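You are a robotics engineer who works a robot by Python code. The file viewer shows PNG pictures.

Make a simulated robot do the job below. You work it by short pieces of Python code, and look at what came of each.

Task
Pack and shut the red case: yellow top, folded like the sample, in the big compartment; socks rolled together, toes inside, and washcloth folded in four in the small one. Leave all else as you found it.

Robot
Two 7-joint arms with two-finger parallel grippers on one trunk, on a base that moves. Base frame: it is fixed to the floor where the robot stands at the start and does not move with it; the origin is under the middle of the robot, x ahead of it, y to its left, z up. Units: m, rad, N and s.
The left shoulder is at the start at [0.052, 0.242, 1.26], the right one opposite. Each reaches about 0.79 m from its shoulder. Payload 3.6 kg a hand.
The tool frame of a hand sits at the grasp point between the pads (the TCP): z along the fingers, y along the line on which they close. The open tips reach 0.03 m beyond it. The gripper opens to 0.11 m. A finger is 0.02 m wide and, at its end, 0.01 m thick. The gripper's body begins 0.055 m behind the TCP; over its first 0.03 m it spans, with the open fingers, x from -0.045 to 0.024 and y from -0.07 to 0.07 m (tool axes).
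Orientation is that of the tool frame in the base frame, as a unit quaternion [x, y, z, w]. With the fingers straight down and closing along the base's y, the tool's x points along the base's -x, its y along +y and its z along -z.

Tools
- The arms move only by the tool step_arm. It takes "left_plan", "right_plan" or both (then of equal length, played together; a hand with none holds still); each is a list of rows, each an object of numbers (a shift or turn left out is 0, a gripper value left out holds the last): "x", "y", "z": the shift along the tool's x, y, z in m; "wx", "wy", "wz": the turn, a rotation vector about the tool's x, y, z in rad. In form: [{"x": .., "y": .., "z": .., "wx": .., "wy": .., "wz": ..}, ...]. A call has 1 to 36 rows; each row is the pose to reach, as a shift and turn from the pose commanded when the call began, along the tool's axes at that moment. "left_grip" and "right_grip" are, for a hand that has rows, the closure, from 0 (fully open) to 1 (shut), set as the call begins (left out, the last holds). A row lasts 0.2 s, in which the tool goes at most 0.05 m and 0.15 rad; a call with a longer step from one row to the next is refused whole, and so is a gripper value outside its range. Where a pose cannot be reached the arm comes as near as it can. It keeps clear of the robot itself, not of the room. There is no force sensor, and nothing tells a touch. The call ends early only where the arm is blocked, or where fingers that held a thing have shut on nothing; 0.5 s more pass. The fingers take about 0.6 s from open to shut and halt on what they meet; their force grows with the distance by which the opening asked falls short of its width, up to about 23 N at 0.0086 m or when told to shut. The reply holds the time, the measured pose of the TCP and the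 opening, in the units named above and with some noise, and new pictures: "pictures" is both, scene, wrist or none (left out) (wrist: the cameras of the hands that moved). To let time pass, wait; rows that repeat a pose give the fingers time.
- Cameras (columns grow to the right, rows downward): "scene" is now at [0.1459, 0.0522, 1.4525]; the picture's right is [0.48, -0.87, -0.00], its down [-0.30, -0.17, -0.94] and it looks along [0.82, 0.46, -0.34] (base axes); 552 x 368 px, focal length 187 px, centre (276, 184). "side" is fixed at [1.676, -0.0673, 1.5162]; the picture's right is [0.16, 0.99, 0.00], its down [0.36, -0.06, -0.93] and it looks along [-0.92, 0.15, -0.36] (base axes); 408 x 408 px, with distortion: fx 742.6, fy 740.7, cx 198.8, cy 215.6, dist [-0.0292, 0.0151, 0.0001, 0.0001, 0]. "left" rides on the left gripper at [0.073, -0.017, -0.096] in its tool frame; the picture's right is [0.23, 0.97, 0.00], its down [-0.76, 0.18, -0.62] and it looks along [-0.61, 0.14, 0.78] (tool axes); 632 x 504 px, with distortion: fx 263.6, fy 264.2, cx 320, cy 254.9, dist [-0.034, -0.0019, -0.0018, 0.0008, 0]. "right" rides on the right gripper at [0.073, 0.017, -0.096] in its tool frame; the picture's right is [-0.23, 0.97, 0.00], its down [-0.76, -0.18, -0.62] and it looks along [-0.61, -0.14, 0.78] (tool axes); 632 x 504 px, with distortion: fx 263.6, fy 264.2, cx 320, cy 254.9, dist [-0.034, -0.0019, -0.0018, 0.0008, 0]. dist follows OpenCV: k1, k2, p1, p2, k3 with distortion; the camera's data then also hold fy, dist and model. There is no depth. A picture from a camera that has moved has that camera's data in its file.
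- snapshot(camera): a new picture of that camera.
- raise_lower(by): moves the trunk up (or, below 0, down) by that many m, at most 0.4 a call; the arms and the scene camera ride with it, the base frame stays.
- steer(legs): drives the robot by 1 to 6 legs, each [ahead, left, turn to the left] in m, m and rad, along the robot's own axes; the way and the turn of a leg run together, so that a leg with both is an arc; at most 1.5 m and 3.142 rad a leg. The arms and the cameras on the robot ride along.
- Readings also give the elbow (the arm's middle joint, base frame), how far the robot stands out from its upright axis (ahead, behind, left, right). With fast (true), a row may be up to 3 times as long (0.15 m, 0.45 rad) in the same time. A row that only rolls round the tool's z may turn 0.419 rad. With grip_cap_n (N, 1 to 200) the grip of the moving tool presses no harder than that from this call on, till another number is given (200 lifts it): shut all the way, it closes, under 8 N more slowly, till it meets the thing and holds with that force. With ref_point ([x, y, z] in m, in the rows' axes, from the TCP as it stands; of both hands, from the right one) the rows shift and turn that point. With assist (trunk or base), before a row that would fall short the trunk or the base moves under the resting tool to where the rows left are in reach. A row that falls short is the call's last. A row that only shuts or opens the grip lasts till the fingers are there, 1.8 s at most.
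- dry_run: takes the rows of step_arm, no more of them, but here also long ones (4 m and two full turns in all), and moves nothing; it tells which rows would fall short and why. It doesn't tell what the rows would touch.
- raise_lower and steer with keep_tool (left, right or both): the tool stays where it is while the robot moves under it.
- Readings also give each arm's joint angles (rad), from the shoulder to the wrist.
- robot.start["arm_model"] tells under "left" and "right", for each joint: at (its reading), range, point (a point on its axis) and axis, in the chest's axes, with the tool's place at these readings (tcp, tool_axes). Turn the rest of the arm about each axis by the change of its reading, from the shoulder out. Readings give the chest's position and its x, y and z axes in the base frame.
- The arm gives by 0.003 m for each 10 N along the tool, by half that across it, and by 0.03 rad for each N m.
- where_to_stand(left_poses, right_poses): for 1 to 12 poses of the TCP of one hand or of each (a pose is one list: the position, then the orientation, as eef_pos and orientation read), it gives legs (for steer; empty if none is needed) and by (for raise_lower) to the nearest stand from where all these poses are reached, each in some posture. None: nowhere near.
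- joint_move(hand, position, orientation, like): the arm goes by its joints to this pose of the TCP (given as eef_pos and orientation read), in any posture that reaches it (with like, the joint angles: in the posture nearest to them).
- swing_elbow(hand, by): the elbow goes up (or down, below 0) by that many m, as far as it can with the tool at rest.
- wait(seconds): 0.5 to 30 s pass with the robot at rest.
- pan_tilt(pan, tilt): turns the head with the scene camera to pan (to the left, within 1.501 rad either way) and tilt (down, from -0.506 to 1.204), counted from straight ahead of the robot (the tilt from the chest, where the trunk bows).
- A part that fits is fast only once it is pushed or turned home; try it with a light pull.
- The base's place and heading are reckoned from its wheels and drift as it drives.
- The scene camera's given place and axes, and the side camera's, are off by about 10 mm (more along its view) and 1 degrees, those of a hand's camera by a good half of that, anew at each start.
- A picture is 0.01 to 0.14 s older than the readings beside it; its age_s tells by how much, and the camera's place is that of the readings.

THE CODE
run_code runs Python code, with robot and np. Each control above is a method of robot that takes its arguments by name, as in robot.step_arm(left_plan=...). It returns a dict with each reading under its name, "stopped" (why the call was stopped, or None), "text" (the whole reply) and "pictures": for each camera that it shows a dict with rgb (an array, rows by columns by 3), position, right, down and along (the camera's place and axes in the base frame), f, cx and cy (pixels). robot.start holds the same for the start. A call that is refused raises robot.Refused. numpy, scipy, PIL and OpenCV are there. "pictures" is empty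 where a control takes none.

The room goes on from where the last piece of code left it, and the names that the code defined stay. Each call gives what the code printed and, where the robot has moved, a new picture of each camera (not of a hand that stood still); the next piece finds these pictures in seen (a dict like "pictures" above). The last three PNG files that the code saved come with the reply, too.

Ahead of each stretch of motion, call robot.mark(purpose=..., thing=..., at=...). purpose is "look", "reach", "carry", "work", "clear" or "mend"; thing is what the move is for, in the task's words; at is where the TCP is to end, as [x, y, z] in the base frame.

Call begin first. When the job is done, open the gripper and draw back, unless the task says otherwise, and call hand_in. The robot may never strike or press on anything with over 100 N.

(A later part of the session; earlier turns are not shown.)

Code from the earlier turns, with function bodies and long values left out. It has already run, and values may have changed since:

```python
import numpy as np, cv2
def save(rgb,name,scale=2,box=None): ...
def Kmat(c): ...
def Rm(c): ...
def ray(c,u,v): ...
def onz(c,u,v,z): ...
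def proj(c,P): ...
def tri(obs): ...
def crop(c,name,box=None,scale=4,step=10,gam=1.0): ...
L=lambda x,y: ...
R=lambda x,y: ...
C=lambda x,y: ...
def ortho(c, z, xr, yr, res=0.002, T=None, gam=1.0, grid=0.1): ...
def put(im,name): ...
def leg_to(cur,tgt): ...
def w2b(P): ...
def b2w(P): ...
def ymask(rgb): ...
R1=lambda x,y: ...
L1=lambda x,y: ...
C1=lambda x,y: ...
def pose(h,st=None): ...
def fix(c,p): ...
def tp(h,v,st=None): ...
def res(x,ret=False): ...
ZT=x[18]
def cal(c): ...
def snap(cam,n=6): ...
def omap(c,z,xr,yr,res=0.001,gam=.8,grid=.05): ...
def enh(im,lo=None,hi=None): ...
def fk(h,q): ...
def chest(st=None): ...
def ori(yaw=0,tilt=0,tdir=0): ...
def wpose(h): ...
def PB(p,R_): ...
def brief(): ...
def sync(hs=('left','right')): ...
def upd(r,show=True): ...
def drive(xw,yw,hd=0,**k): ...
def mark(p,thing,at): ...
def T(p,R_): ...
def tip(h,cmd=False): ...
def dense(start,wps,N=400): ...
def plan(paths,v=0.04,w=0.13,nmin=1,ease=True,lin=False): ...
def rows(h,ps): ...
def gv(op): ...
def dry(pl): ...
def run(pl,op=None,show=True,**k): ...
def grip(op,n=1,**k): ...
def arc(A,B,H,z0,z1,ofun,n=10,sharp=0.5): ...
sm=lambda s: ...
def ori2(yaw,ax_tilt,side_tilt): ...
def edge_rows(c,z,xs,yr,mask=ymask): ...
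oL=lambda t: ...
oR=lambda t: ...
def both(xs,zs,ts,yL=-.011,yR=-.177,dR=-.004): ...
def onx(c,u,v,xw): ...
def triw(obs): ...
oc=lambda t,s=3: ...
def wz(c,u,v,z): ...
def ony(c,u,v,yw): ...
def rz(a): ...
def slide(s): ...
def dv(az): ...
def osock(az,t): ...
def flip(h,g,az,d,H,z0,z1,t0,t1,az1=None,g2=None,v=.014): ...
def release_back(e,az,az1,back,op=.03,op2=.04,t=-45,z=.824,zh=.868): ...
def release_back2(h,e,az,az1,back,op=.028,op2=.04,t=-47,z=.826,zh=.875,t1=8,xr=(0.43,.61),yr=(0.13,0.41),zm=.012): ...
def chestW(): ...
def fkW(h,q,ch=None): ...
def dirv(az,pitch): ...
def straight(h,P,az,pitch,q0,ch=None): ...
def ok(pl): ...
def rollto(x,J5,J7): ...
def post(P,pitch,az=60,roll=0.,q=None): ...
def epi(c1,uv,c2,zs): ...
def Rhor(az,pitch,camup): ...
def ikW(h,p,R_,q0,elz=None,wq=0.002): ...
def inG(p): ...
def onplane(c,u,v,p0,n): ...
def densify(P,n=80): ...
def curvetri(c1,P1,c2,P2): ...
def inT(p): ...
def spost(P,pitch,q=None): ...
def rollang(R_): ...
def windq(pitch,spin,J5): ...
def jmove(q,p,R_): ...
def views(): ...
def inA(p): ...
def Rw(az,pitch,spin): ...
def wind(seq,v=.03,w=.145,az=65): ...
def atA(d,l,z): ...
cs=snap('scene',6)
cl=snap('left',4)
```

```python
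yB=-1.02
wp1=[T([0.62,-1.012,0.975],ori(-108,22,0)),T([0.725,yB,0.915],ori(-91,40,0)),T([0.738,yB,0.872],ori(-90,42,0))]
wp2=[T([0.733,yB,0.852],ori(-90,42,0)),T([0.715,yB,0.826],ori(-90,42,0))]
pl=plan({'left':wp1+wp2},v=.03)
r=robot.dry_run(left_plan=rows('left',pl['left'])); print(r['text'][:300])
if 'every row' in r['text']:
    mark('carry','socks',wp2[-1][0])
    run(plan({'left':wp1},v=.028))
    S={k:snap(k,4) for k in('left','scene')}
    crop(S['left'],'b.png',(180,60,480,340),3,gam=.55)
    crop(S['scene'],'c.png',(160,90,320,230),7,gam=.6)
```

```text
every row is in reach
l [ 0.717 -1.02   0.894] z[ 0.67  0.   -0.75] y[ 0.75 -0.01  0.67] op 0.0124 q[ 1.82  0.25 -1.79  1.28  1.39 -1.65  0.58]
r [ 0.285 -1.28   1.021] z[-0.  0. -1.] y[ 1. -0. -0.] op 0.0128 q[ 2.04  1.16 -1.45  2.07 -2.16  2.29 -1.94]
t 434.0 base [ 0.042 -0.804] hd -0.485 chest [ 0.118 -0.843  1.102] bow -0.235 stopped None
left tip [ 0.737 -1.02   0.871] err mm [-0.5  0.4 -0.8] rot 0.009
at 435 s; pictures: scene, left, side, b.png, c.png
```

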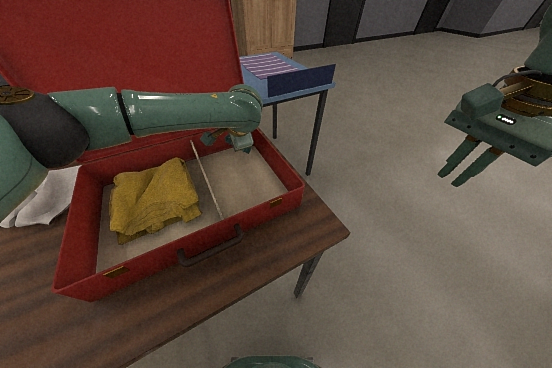

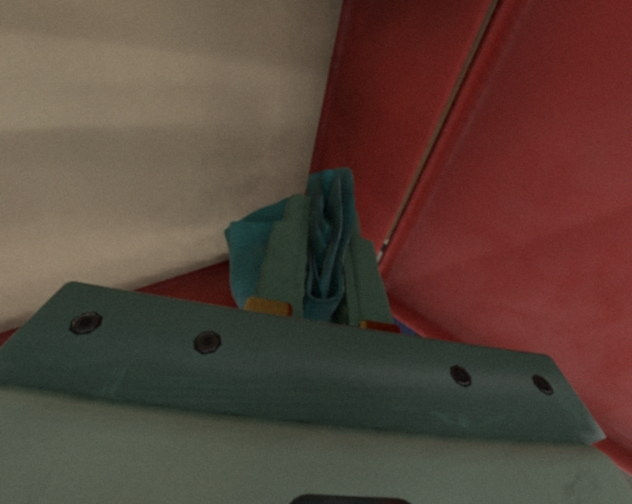

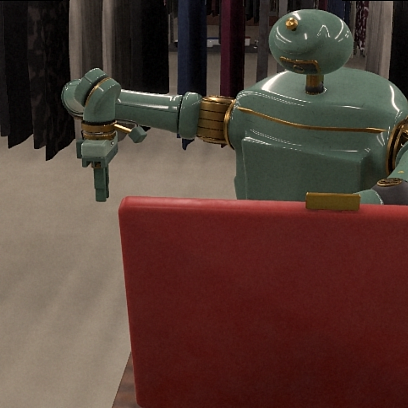

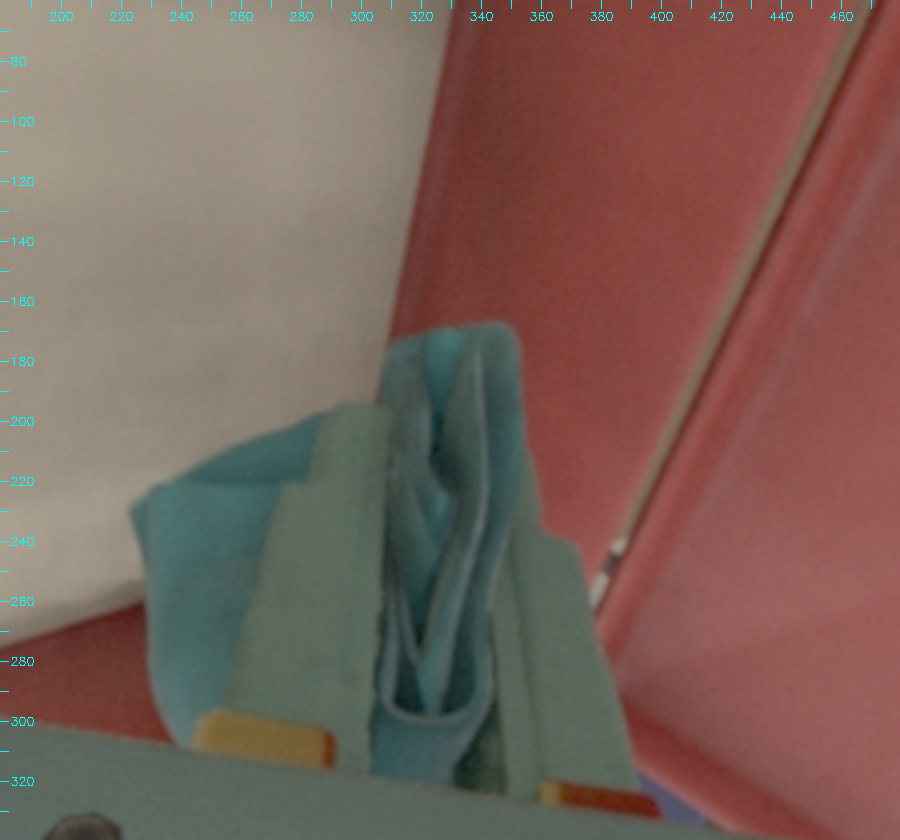

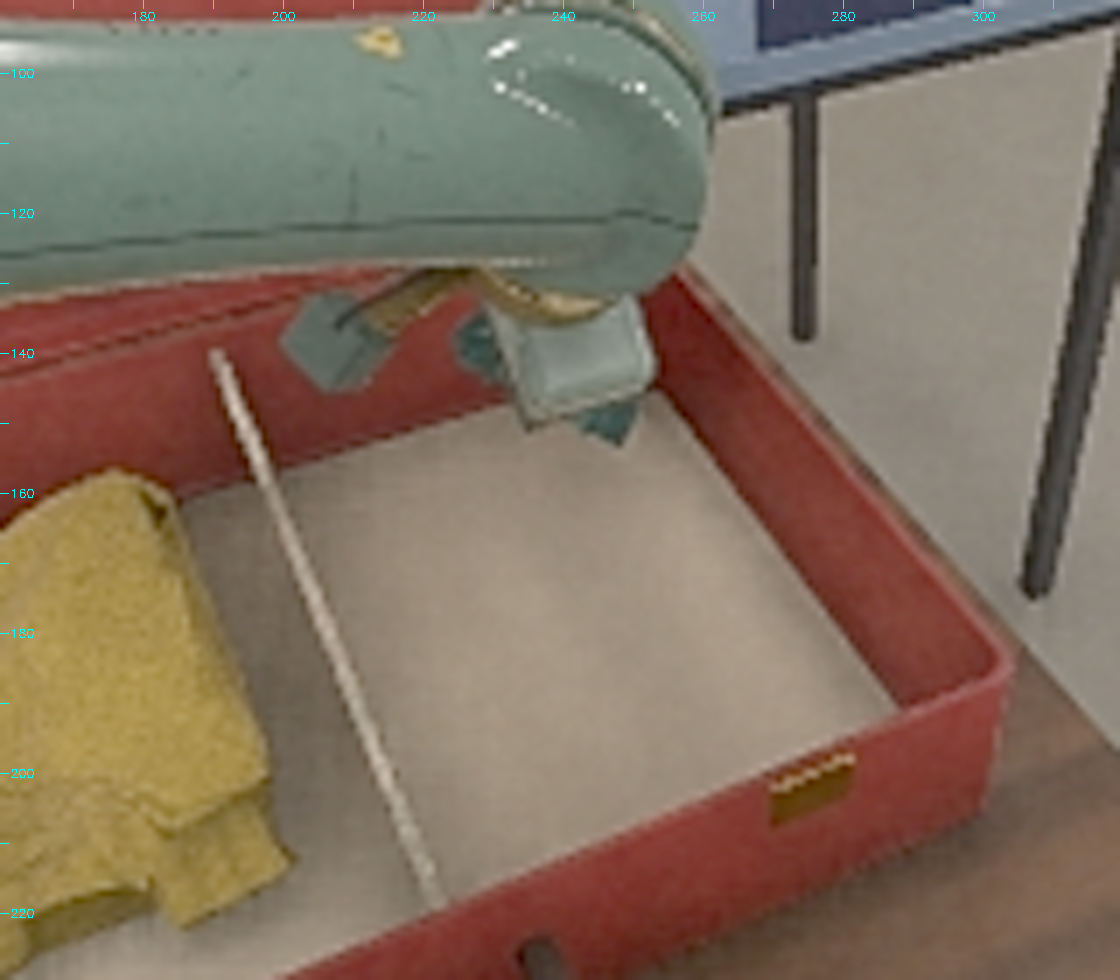

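```python
cc=triw([(S['scene'],248,153),(S['left'],223,230)]); print('cuff corner',cc)
dz=float(np.clip(cc[0][2]-0.807,0,0.03)); z0=0.872-dz; print(z0)
wp2=[T([0.738,yB,z0],ori(-90,42,0)),T([0.726,yB,(z0+0.825)/2],ori(-90,42,0)),T([0.708,yB,0.825],ori(-90,42,0))]
run(plan({'left':wp2},v=.011))
S={k:snap(k,4) for k in('left','scene')}
crop(S['left'],'b.png',(180,100,440,340),4,gam=.55)
crop(S['scene'],'c.png',(180,110,300,200),9,gam=.6)
```

```text
cuff corner (array([ 0.715, -1.061,  0.812]), [array([-0.1,  0.2]), array([0.7, 0.9])])
0.8665142206777278
l [ 0.688 -1.02   0.847] z[ 0.67  0.   -0.75] y[ 0.75 -0.01  0.67] op 0.0124 q[ 1.74  0.23 -1.83  1.35  1.32 -1.66  0.71]
r [ 0.285 -1.28   1.021] z[-0.  0. -1.] y[ 1. -0. -0.] op 0.0128 q[ 2.04  1.16 -1.45  2.07 -2.16  2.29 -1.94]
t 436.8 base [ 0.042 -0.804] hd -0.485 chest [ 0.118 -0.843  1.102] bow -0.235 stopped None
left tip [ 0.708 -1.02   0.824] err mm [-0.2  0.4 -0.6] rot 0.009
at 437 s; pictures: scene, left, side, b.png, c.png
```

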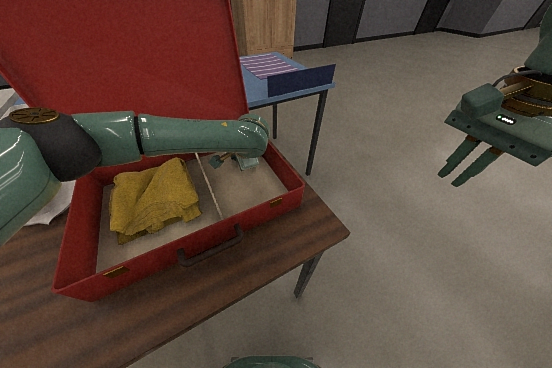

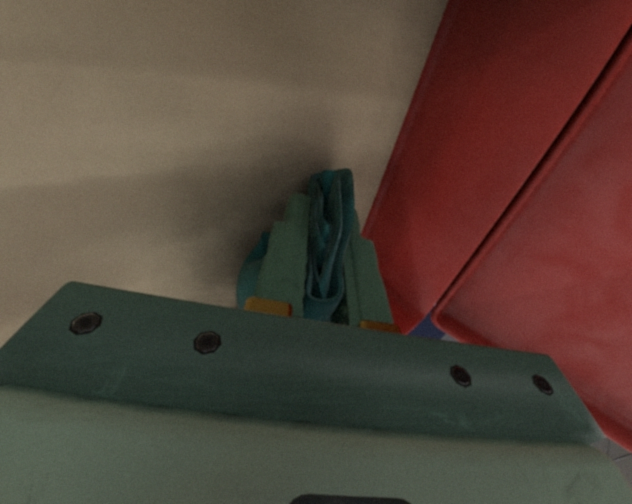

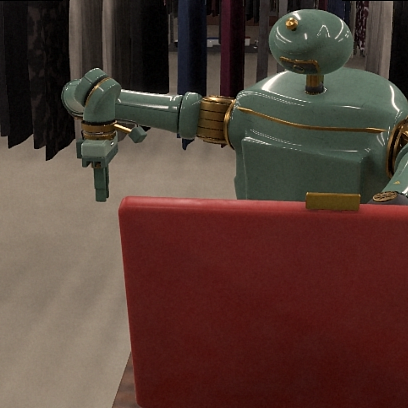

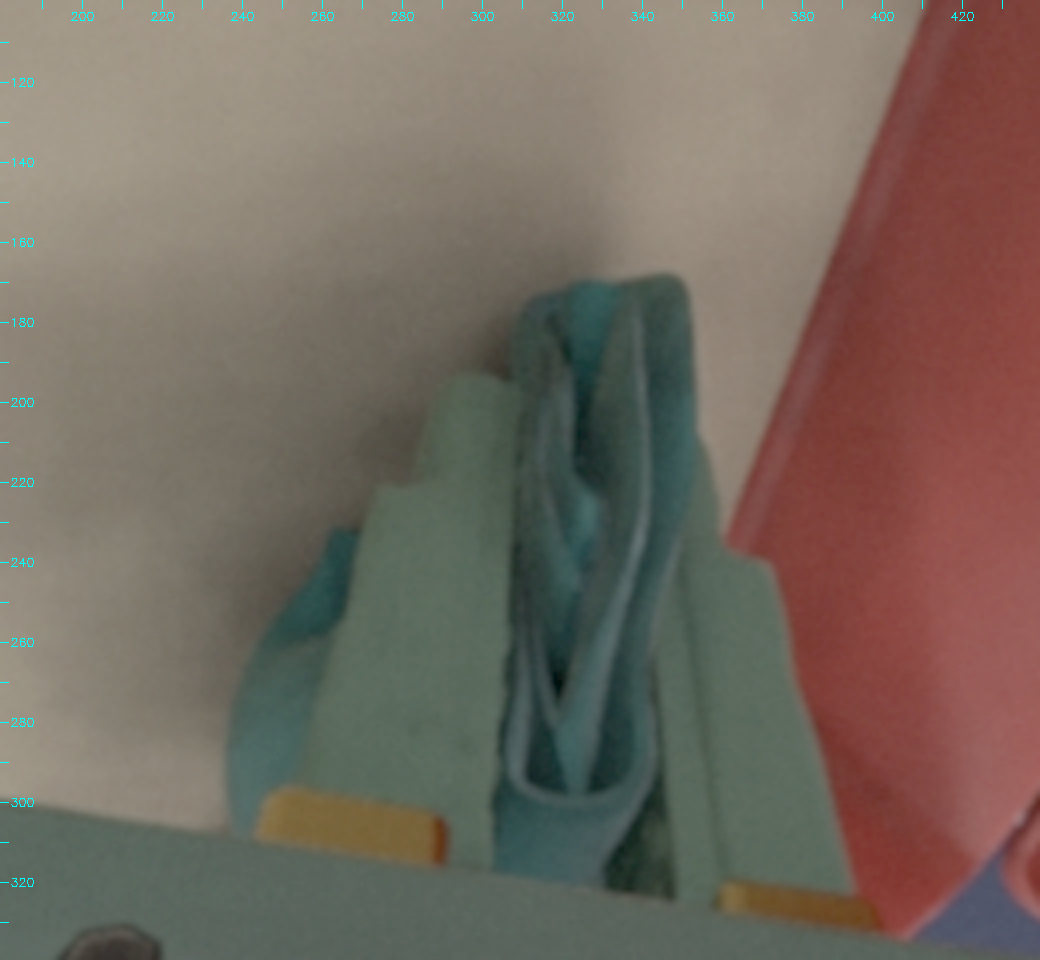

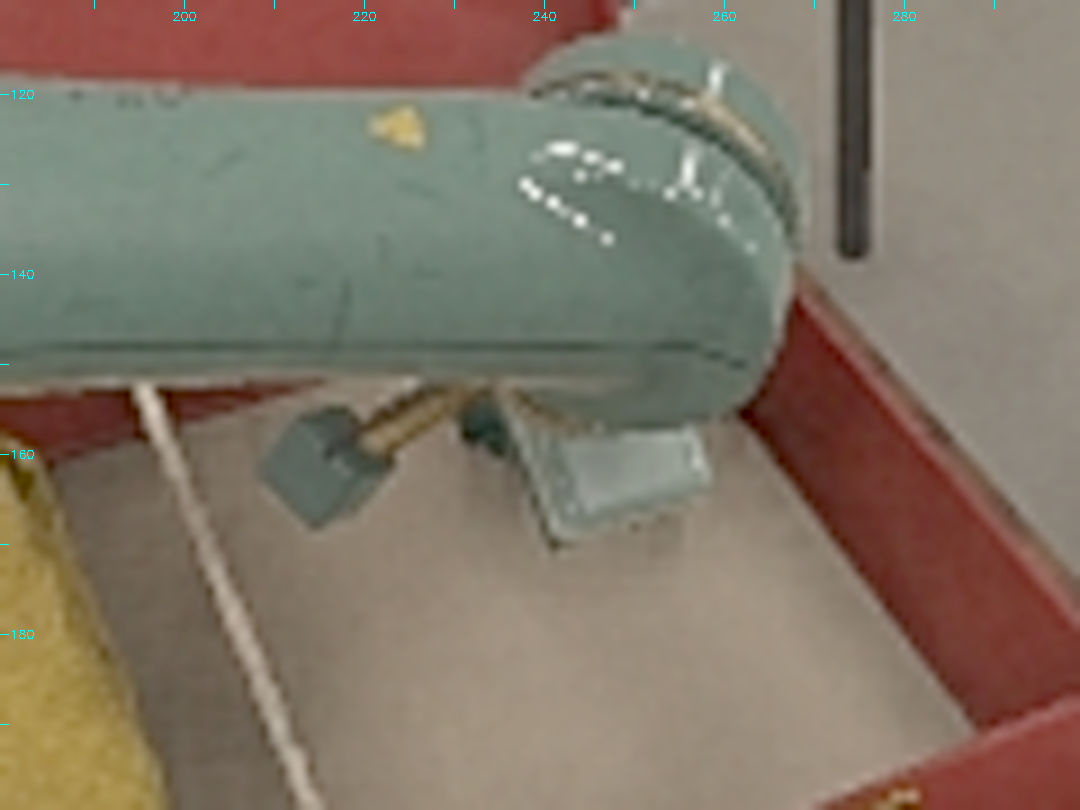

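```python
mark('clear','socks',[0.68,-0.99,0.95])
run(plan({'left':[T([0.706,yB,0.831],ori(-90,42,0))]},nmin=2),{'left':0.032},show=False)
run(plan({'left':[T([0.705,yB,0.834],ori(-90,41,0))]},nmin=2),{'left':0.056})
S={k:snap(k,4) for k in('left','scene')}
crop(S['left'],'b.png',(180,100,440,340),4,gam=.55)
crop(S['scene'],'c.png',(180,110,300,200),9,gam=.6)
```

```text
l [ 0.685 -1.02   0.856] z[ 0.66  0.   -0.75] y[ 0.75 -0.    0.66] op 0.0565 q[ 1.76  0.24 -1.82  1.36  1.36 -1.68  0.72]
r [ 0.285 -1.28   1.021] z[-0.  0. -1.] y[ 1. -0. -0.] op 0.0128 q[ 2.04  1.16 -1.45  2.07 -2.16  2.29 -1.94]
t 438.6 base [ 0.042 -0.804] hd -0.485 chest [ 0.118 -0.843  1.102] bow -0.235 stopped None
left tip [ 0.705 -1.02   0.834] err mm [-0.1 -0.3 -0.4] rot 0.004
at 439 s; pictures: scene, left, side, b.png, c.png
```

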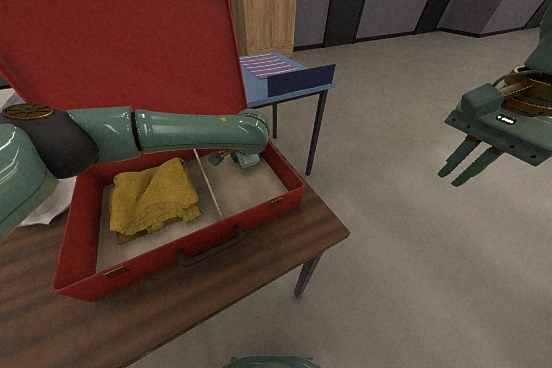

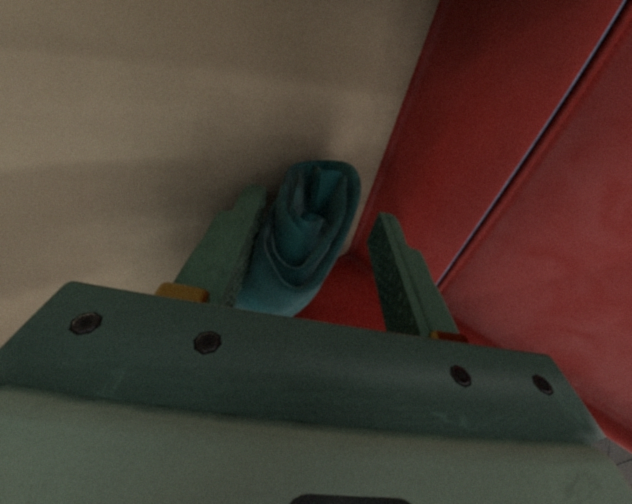

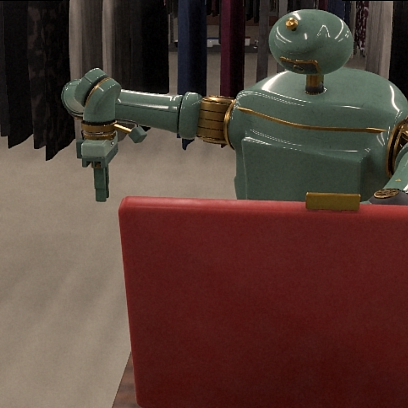

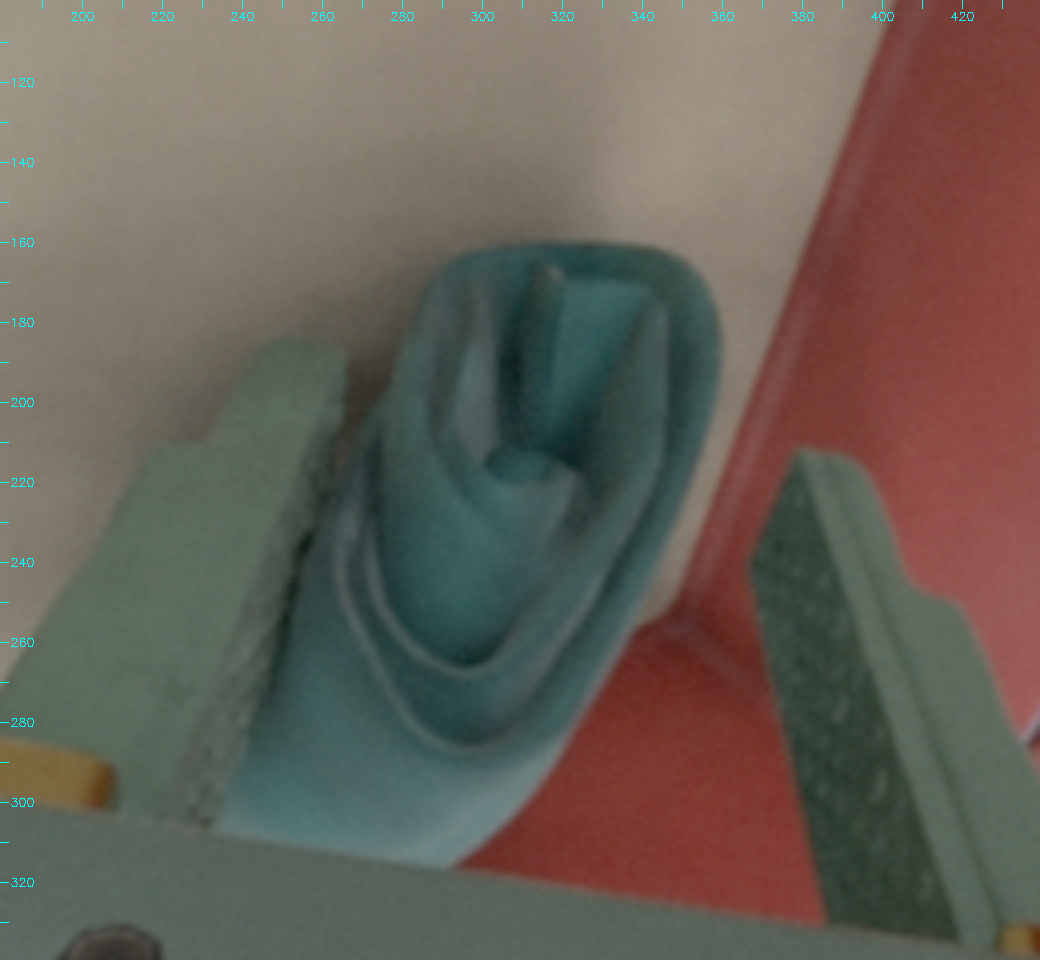

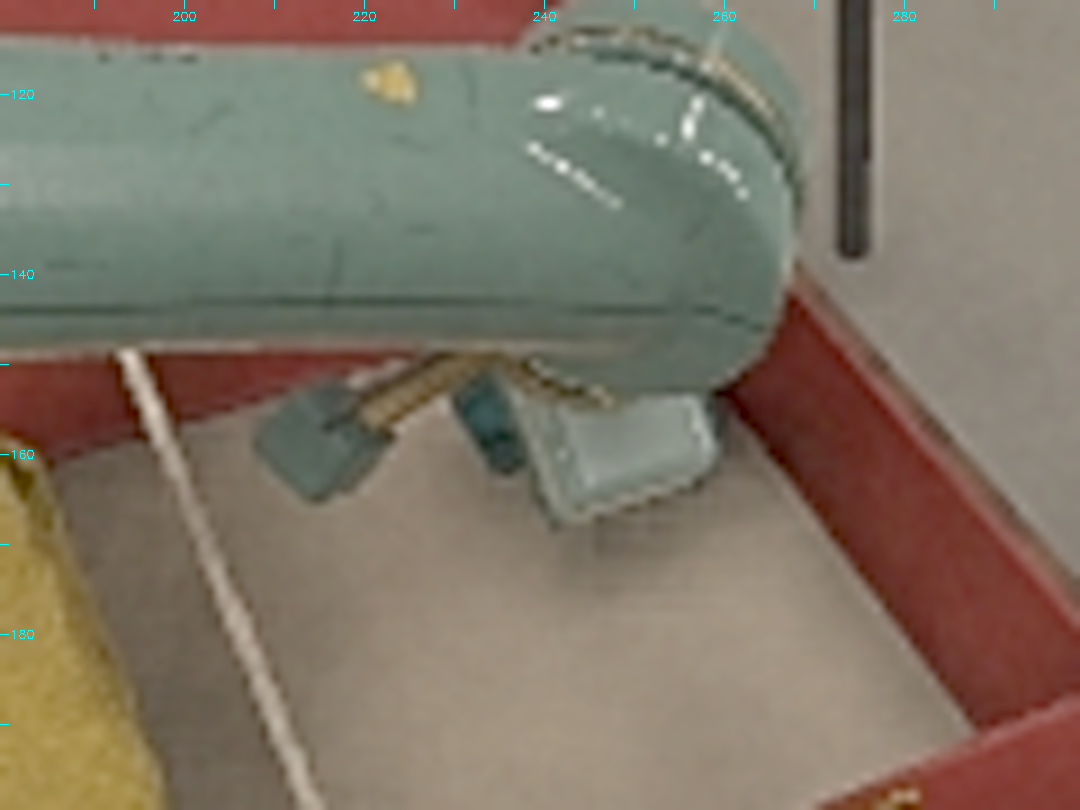

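```python
run(plan({'left':[T([0.701,yB,0.841],ori(-90,39,0))]},nmin=1),{'left':0.062},show=False)
run(plan({'left':[T([0.688,yB+.002,0.843],ori(-90,37,0)),T([0.672,yB+.006,0.865],ori(-90,32,0)),T([0.66,-1.0,0.935],ori(-90,15,0))]},v=.015),{'left':0.085})
S={k:snap(k,4) for k in('left','scene')}
crop(S['left'],'b.png',(240,60,460,260),5,gam=.55)
crop(S['scene'],'c.png',(180,110,300,200),9,gam=.6)
```

```text
l [ 0.652 -1.     0.964] z[ 0.25 -0.   -0.97] y[ 0.97 -0.    0.25] op 0.0855 q[ 1.95  0.33 -1.63  1.32  2.06 -1.9   0.52]
r [ 0.285 -1.28   1.021] z[-0.  0. -1.] y[ 1. -0. -0.] op 0.0128 q[ 2.04  1.16 -1.45  2.07 -2.16  2.29 -1.94]
t 442.2 base [ 0.042 -0.804] hd -0.485 chest [ 0.118 -0.843  1.101] bow -0.235 stopped None
left tip [ 0.66  -1.     0.935] err mm [-0.1  0.3  0.2] rot 0.006
at 442 s; pictures: scene, left, side, b.png, c.png
```

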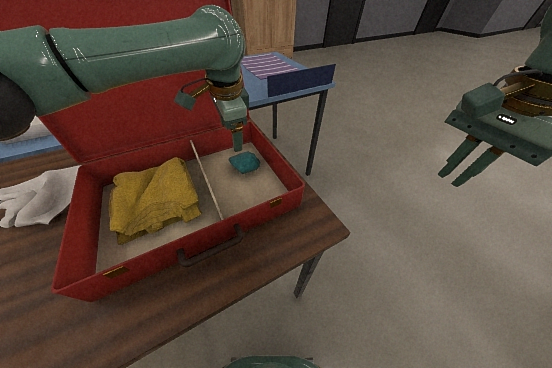

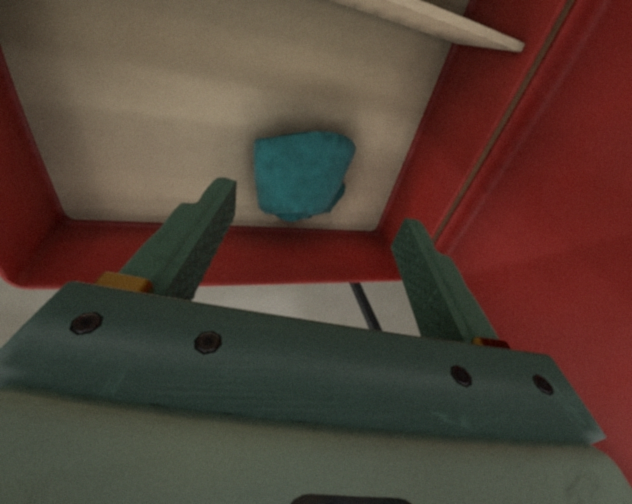

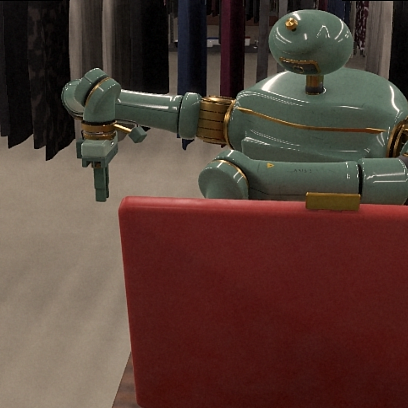

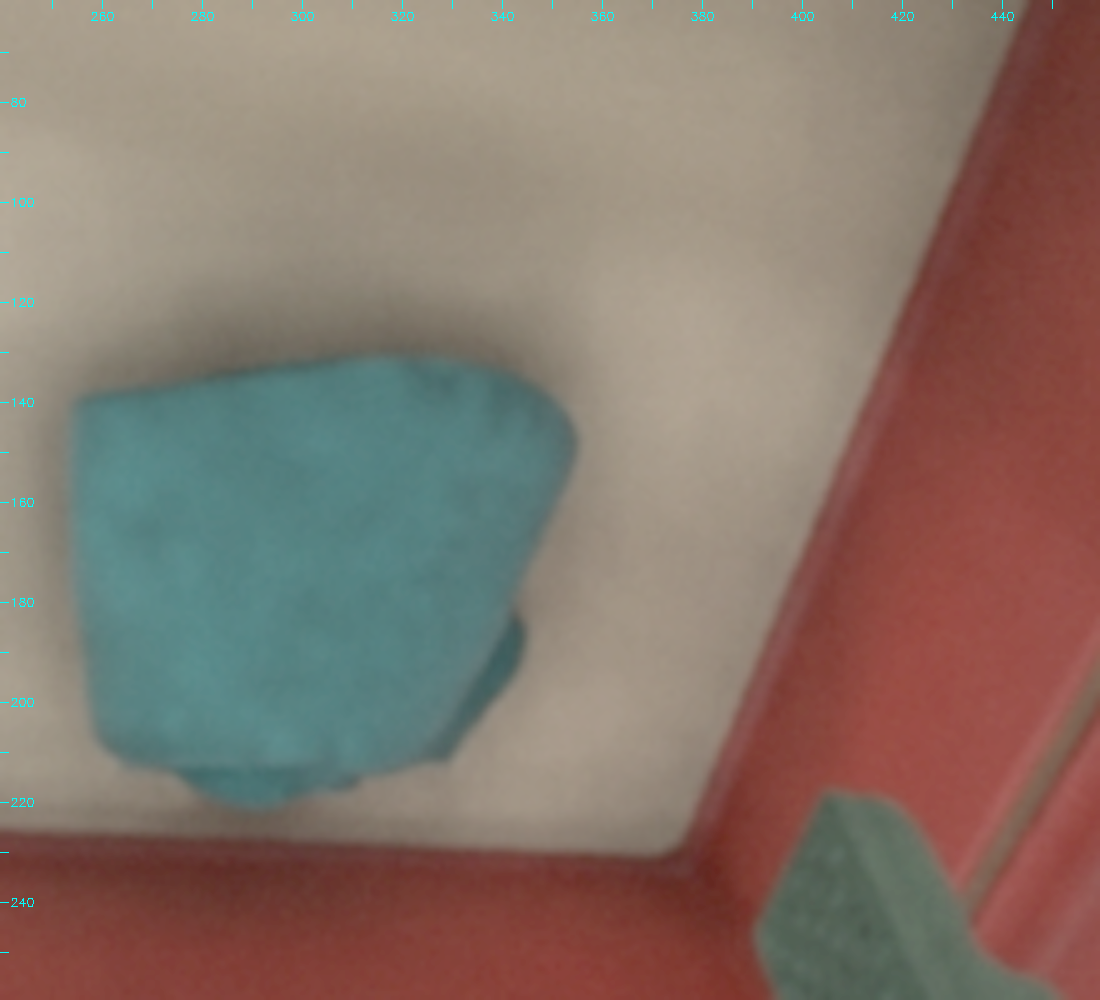

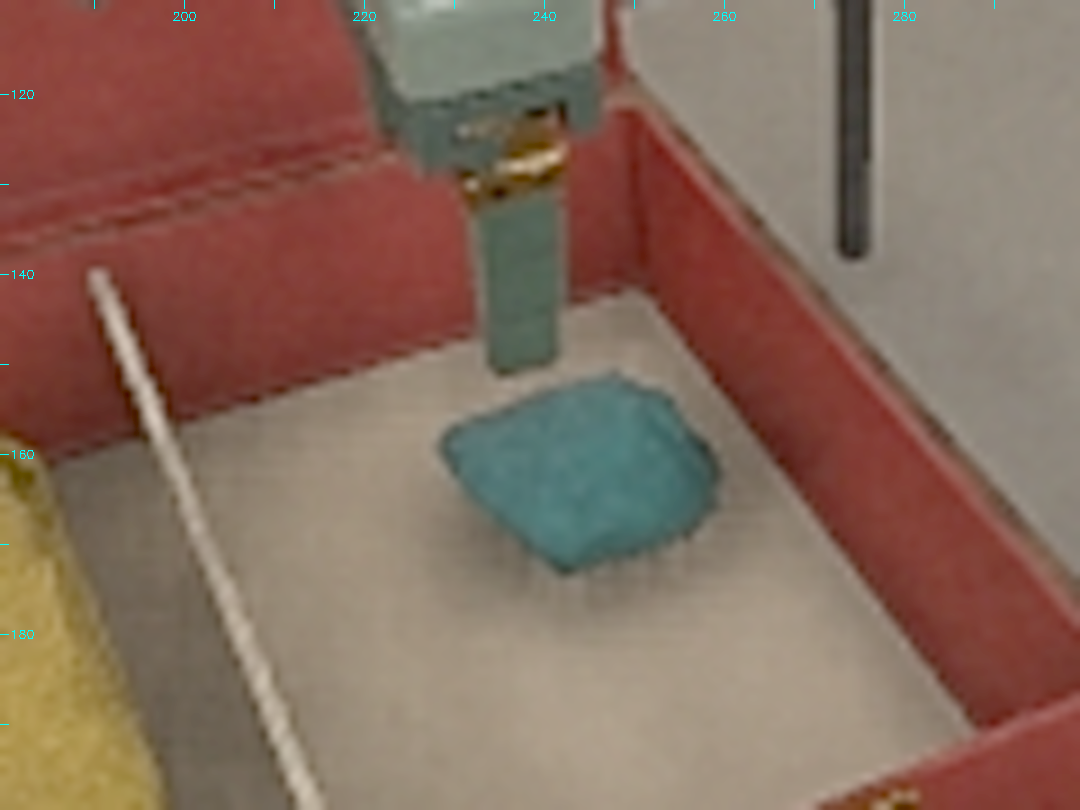

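```python
cs,cl=S['scene'],S['left']
for a,b in [((242.5,173),(254,140)),((228.5,158),(354,147)),((248,151),(329,208)),((258,166),(262,211))]: print(triw([(cs,*a),(cl,*b)]))
put(omap(cl,0.822,(0.45,.82),(-1.13,-0.89),0.0004,gam=.6,grid=.02),'a.png')
```

```text
(array([ 0.634, -1.008,  0.811]), [array([-0.8,  0.5]), array([0.1, 3.5])])
(array([ 0.726, -0.997,  0.809]), [array([ 0.4, -0.3]), array([ 0.2, -1.7])])
(array([ 0.714, -1.061,  0.821]), [array([-0.3,  0.3]), array([0.2, 1.5])])
(array([ 0.646, -1.071,  0.811]), [array([ 0.7, -0.9]), array([-0.7, -3.7])])
at 442 s; pictures: a.png
```

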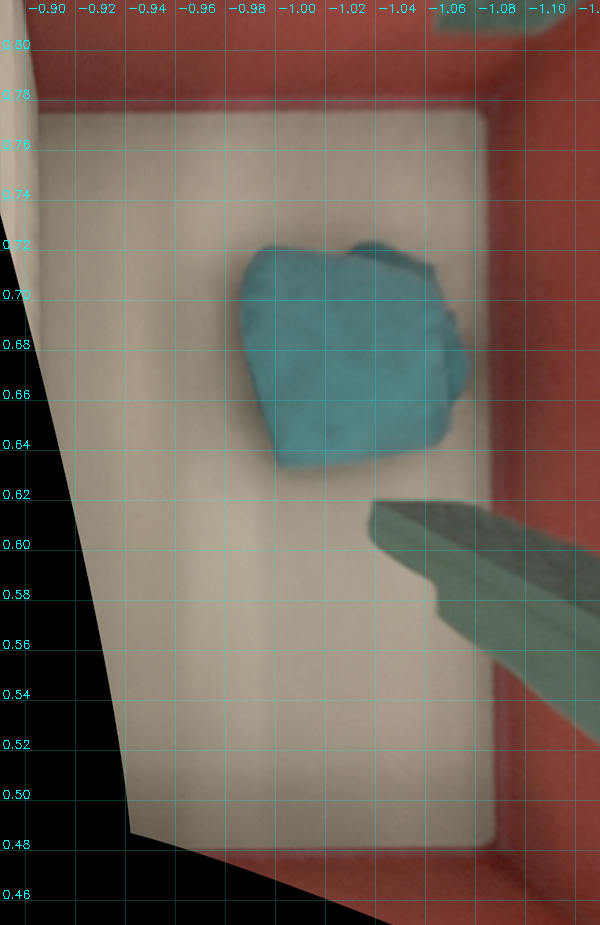

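```python
cl=snap('left',10); cs=snap('scene',10)
def enhc(c,box,scale,name):
    a=c['rgb'][box[1]:box[3],box[0]:box[2]].astype(np.float32)
    g=a[...,1]+a[...,2]; m=(a[...,0]<0.7*a[...,1])
    lo,hi=np.percentile(g[m],1),np.percentile(g[m],99.5)
    g=np.clip((g-lo)/(hi-lo),0,1)*255
    put(cv2.resize(g.astype(np.uint8),None,fx=scale,fy=scale,interpolation=cv2.INTER_CUBIC),name)
enhc(cl,(240,115,370,235),7,'a.png'); enhc(cs,(220,143,270,183),18,'b.png')
```

```text
at 442 s; pictures: a.png, b.png
```

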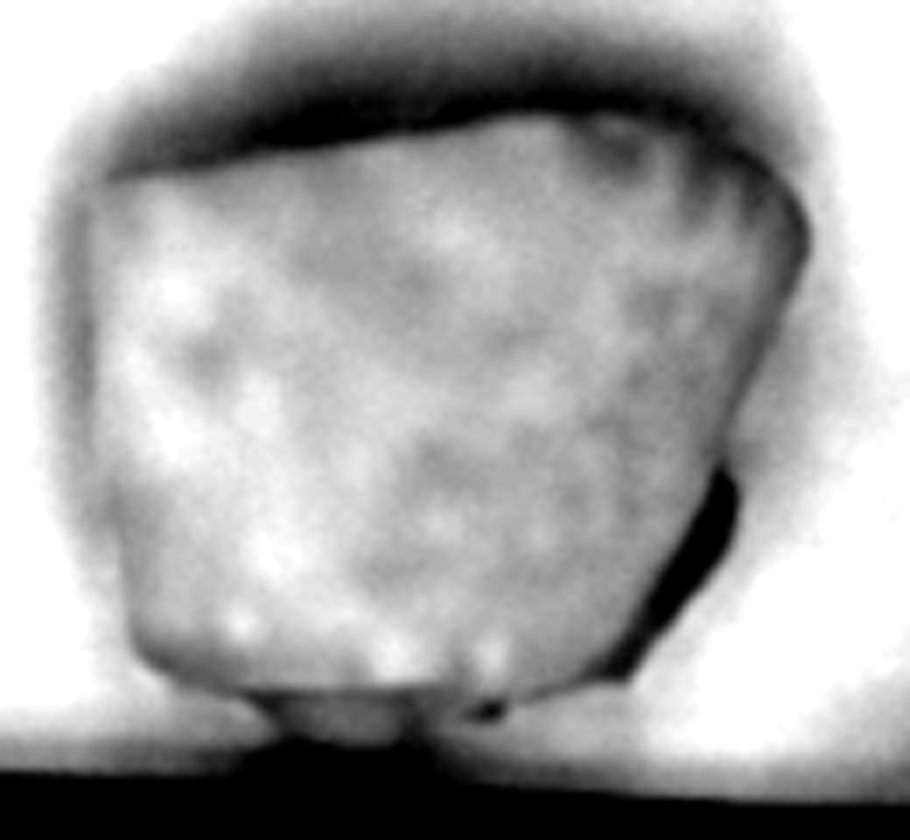

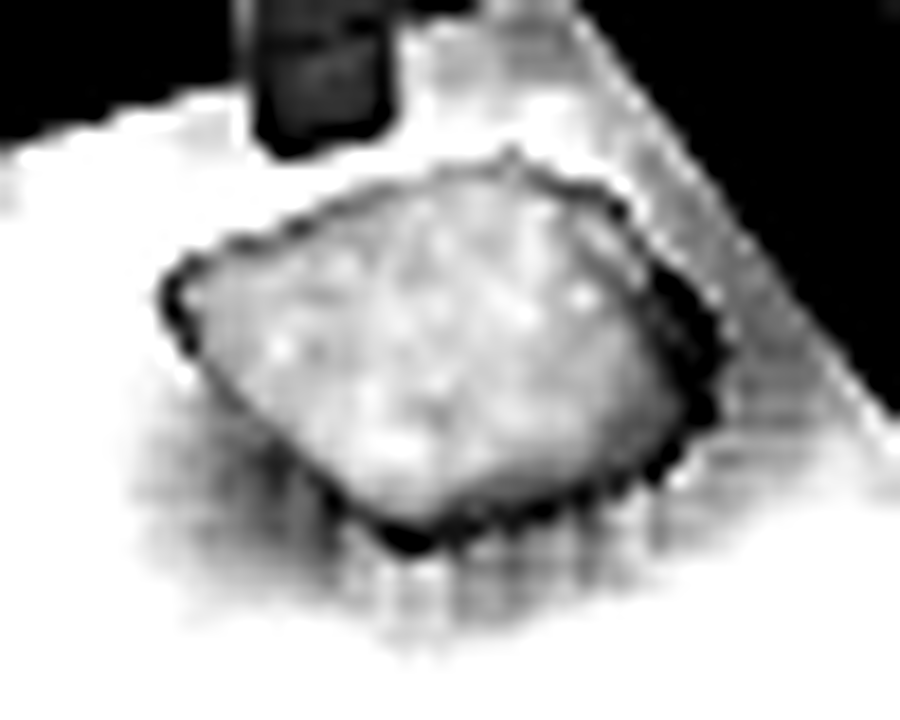

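```python
for uv in [(230,157),(235,154.6),(240,152.6),(245,151.8),(249,152),(253,154.5),(256,158),(259,162)]:
    print(uv,[np.round(onx(cs,*uv,x),3).tolist() for x in (0.69,0.705)])
print('left cam, near-end top edge')
for uv in [(266,212),(285,213.5),(305,213.5),(320,212)]:
    print(uv,[np.round(ony(cl,*uv,y),3).tolist() for y in (-1.055,-1.065)])
print(triw([(cs,252.5,158),(cl,305,213.5)]),triw([(cs,256,163),(cl,280,213.5)]))
```

```text
(230, 157) [[0.69, -0.995, 0.84], [0.705, -0.998, 0.827]]
(235, 154.6) [[0.69, -1.012, 0.843], [0.705, -1.015, 0.831]]
(240, 152.6) [[0.69, -1.028, 0.845], [0.705, -1.032, 0.833]]
(245, 151.8) [[0.69, -1.045, 0.842], [0.705, -1.049, 0.83]]
(249, 152) [[0.69, -1.058, 0.836], [0.705, -1.063, 0.824]]
(253, 154.5) [[0.69, -1.07, 0.821], [0.705, -1.076, 0.808]]
(256, 158) [[0.69, -1.08, 0.803], [0.705, -1.085, 0.789]]
(259, 162) [[0.69, -1.089, 0.781], [0.705, -1.095, 0.766]]
left cam, near-end top edge
(266, 212) [[0.646, -1.055, 0.845], [0.648, -1.065, 0.828]]
(285, 213.5) [[0.663, -1.055, 0.845], [0.667, -1.065, 0.829]]
(305, 213.5) [[0.682, -1.055, 0.843], [0.687, -1.065, 0.826]]
(320, 212) [[0.698, -1.055, 0.838], [0.704, -1.065, 0.821]]
(array([ 0.691, -1.07 ,  0.81 ]), [array([ 0.7, -0.9]), array([-0.6, -3.6])]) (array([ 0.664, -1.072,  0.809]), [array([ 0.9, -1.1]), array([-0.8, -4.5])])
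at 442 s; pictures: none, as the robot has not moved
```

```python
gp=np.array([0.666,-1.033])
mark('reach','socks',[*gp,0.85])
run(plan({'left':[T([*gp,0.86],ori(-90,2,0)),T([*gp,0.8205],ori(-90,0,0))]},v=.02),{'left':0.026})
grip({'left':0.0})
S={k:snap(k,4) for k in('left','scene')}
crop(S['left'],'b.png',(200,100,460,320),4,gam=.55)
crop(S['scene'],'c.png',(200,130,290,200),10,gam=.6)
```

```text
l [ 0.666 -1.032  0.851] z[-0.   -0.01 -1.  ] y[ 1.  0. -0.] op 0.0262 q[ 1.7   0.11 -1.55  0.79  2.06 -1.81  0.16]
r [ 0.285 -1.279  1.021] z[-0.  0. -1.] y[ 1. -0. -0.] op 0.0128 q[ 2.04  1.16 -1.45  2.07 -2.16  2.29 -1.94]
t 444.3 base [ 0.042 -0.804] hd -0.485 chest [ 0.118 -0.843  1.101] bow -0.235 stopped None
left tip [ 0.666 -1.033  0.821] err mm [-0.4  0.6  0.8] rot 0.006
l [ 0.666 -1.033  0.852] z[ 0.  0. -1.] y[1. 0. 0.] op 0.0063 q[ 1.7   0.1  -1.55  0.78  2.06 -1.82  0.16]
r [ 0.285 -1.28   1.021] z[-0.  0. -1.] y[ 1. -0. -0.] op 0.0128 q[ 2.04  1.16 -1.45  2.07 -2.16  2.29 -1.94]
t 445.3 base [ 0.042 -0.804] hd -0.485 chest [ 0.118 -0.843  1.101] bow -0.235 stopped None
left tip [ 0.666 -1.032  0.822] err mm [-0.1  0.5  1. ] rot 0.004
at 447 s; pictures: scene, left, side, b.png, c.png
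```

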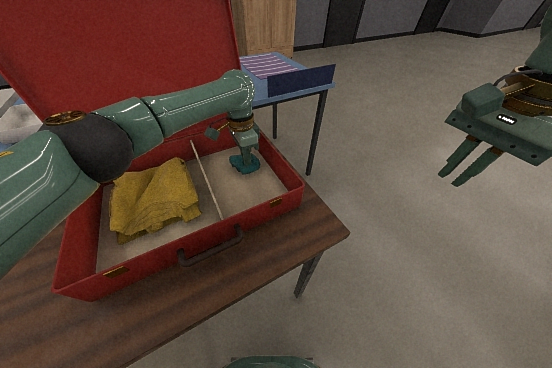

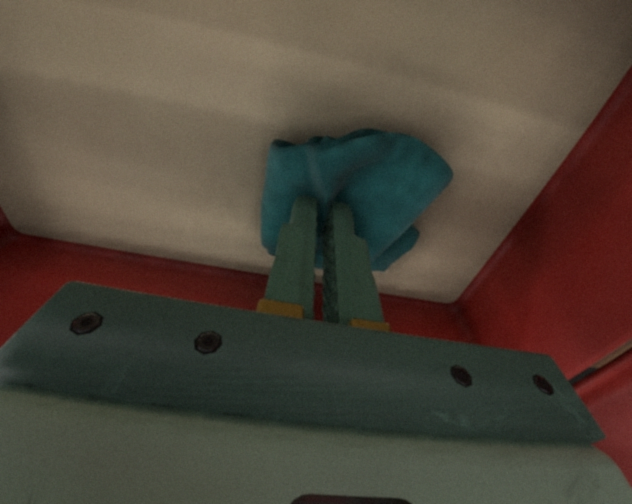

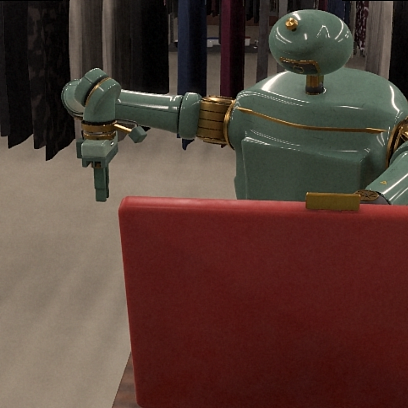

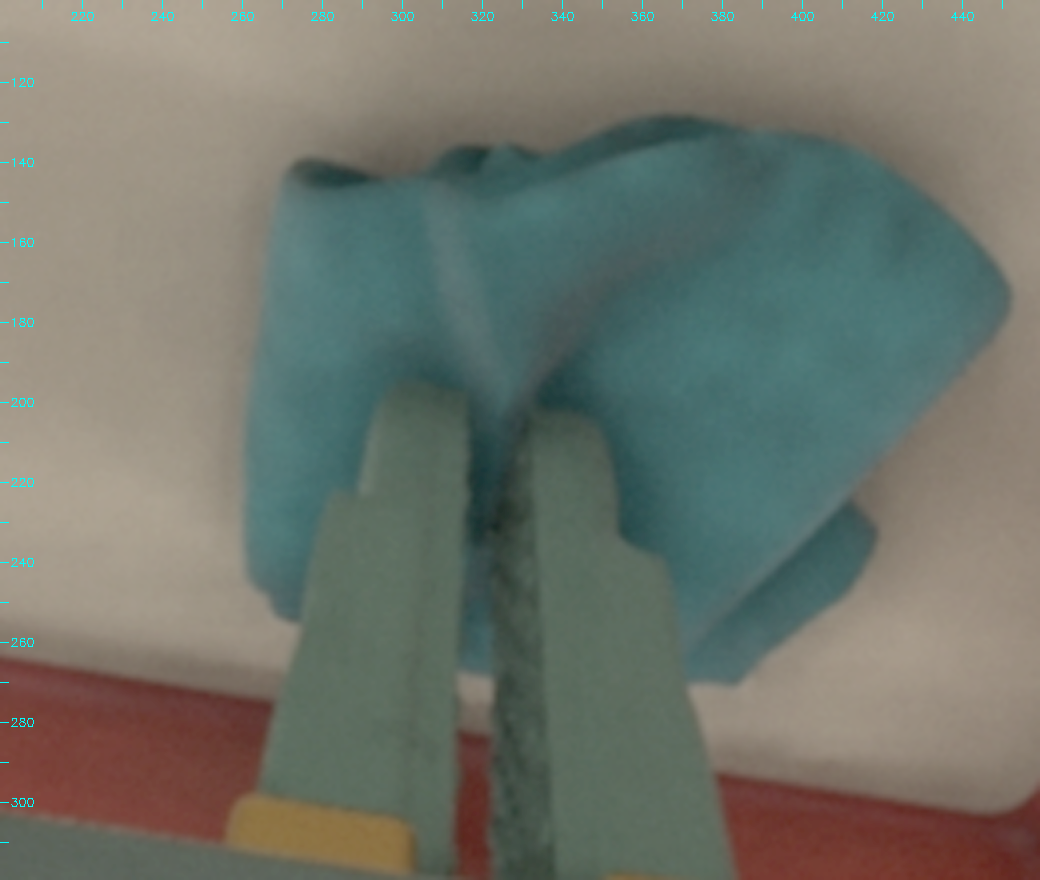

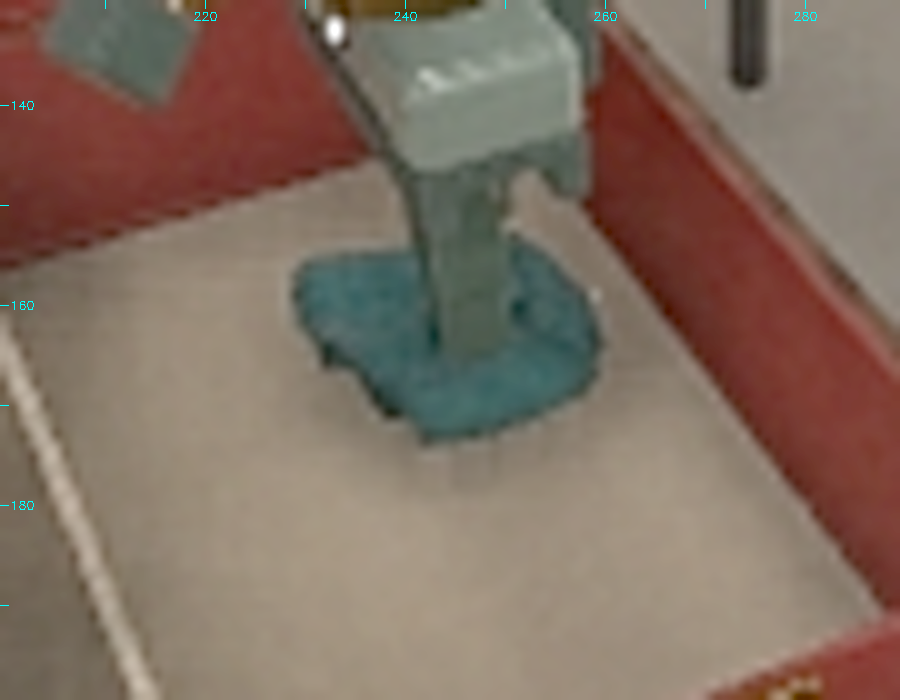

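```python
pl=plan({'left':[T([0.674,-1.033,0.838],ori(-90,4,0)),T([0.70,-1.033,0.845],ori(-90,10,0)),T([0.727,-1.033,0.836],ori(-90,16,0))]},v=.012)
r=robot.dry_run(left_plan=rows('left',pl['left'])); print(r['text'][:300])
if 'every row' in r['text']:
    mark('work','socks',pl['left'][-1][0]); run(pl)
    S={k:snap(k,4) for k in('left','scene')}
    crop(S['left'],'b.png',(180,100,440,320),4,gam=.55)
    crop(S['scene'],'c.png',(200,120,290,190),10,gam=.6)
    put(omap(S['left'],0.815,(0.60,.82),(-1.12,-0.95),0.00025,gam=.6,grid=.02),'a.png')
```

```text
every row is in reach
l [ 0.719 -1.032  0.865] z[ 0.27 -0.   -0.96] y[ 0.96 -0.    0.27] op 0.0059 q[ 1.75  0.11 -1.65  0.78  1.82 -1.63  0.12]
r [ 0.285 -1.28   1.021] z[-0.  0. -1.] y[ 1. -0. -0.] op 0.0128 q[ 2.04  1.16 -1.45  2.07 -2.16  2.29 -1.94]
t 449.4 base [ 0.042 -0.804] hd -0.485 chest [ 0.118 -0.843  1.102] bow -0.235 stopped None
left tip [ 0.727 -1.032  0.836] err mm [0.3 0.7 0.1] rot 0.006
at 449 s; pictures: scene, left, side, b.png, c.png, a.png
```

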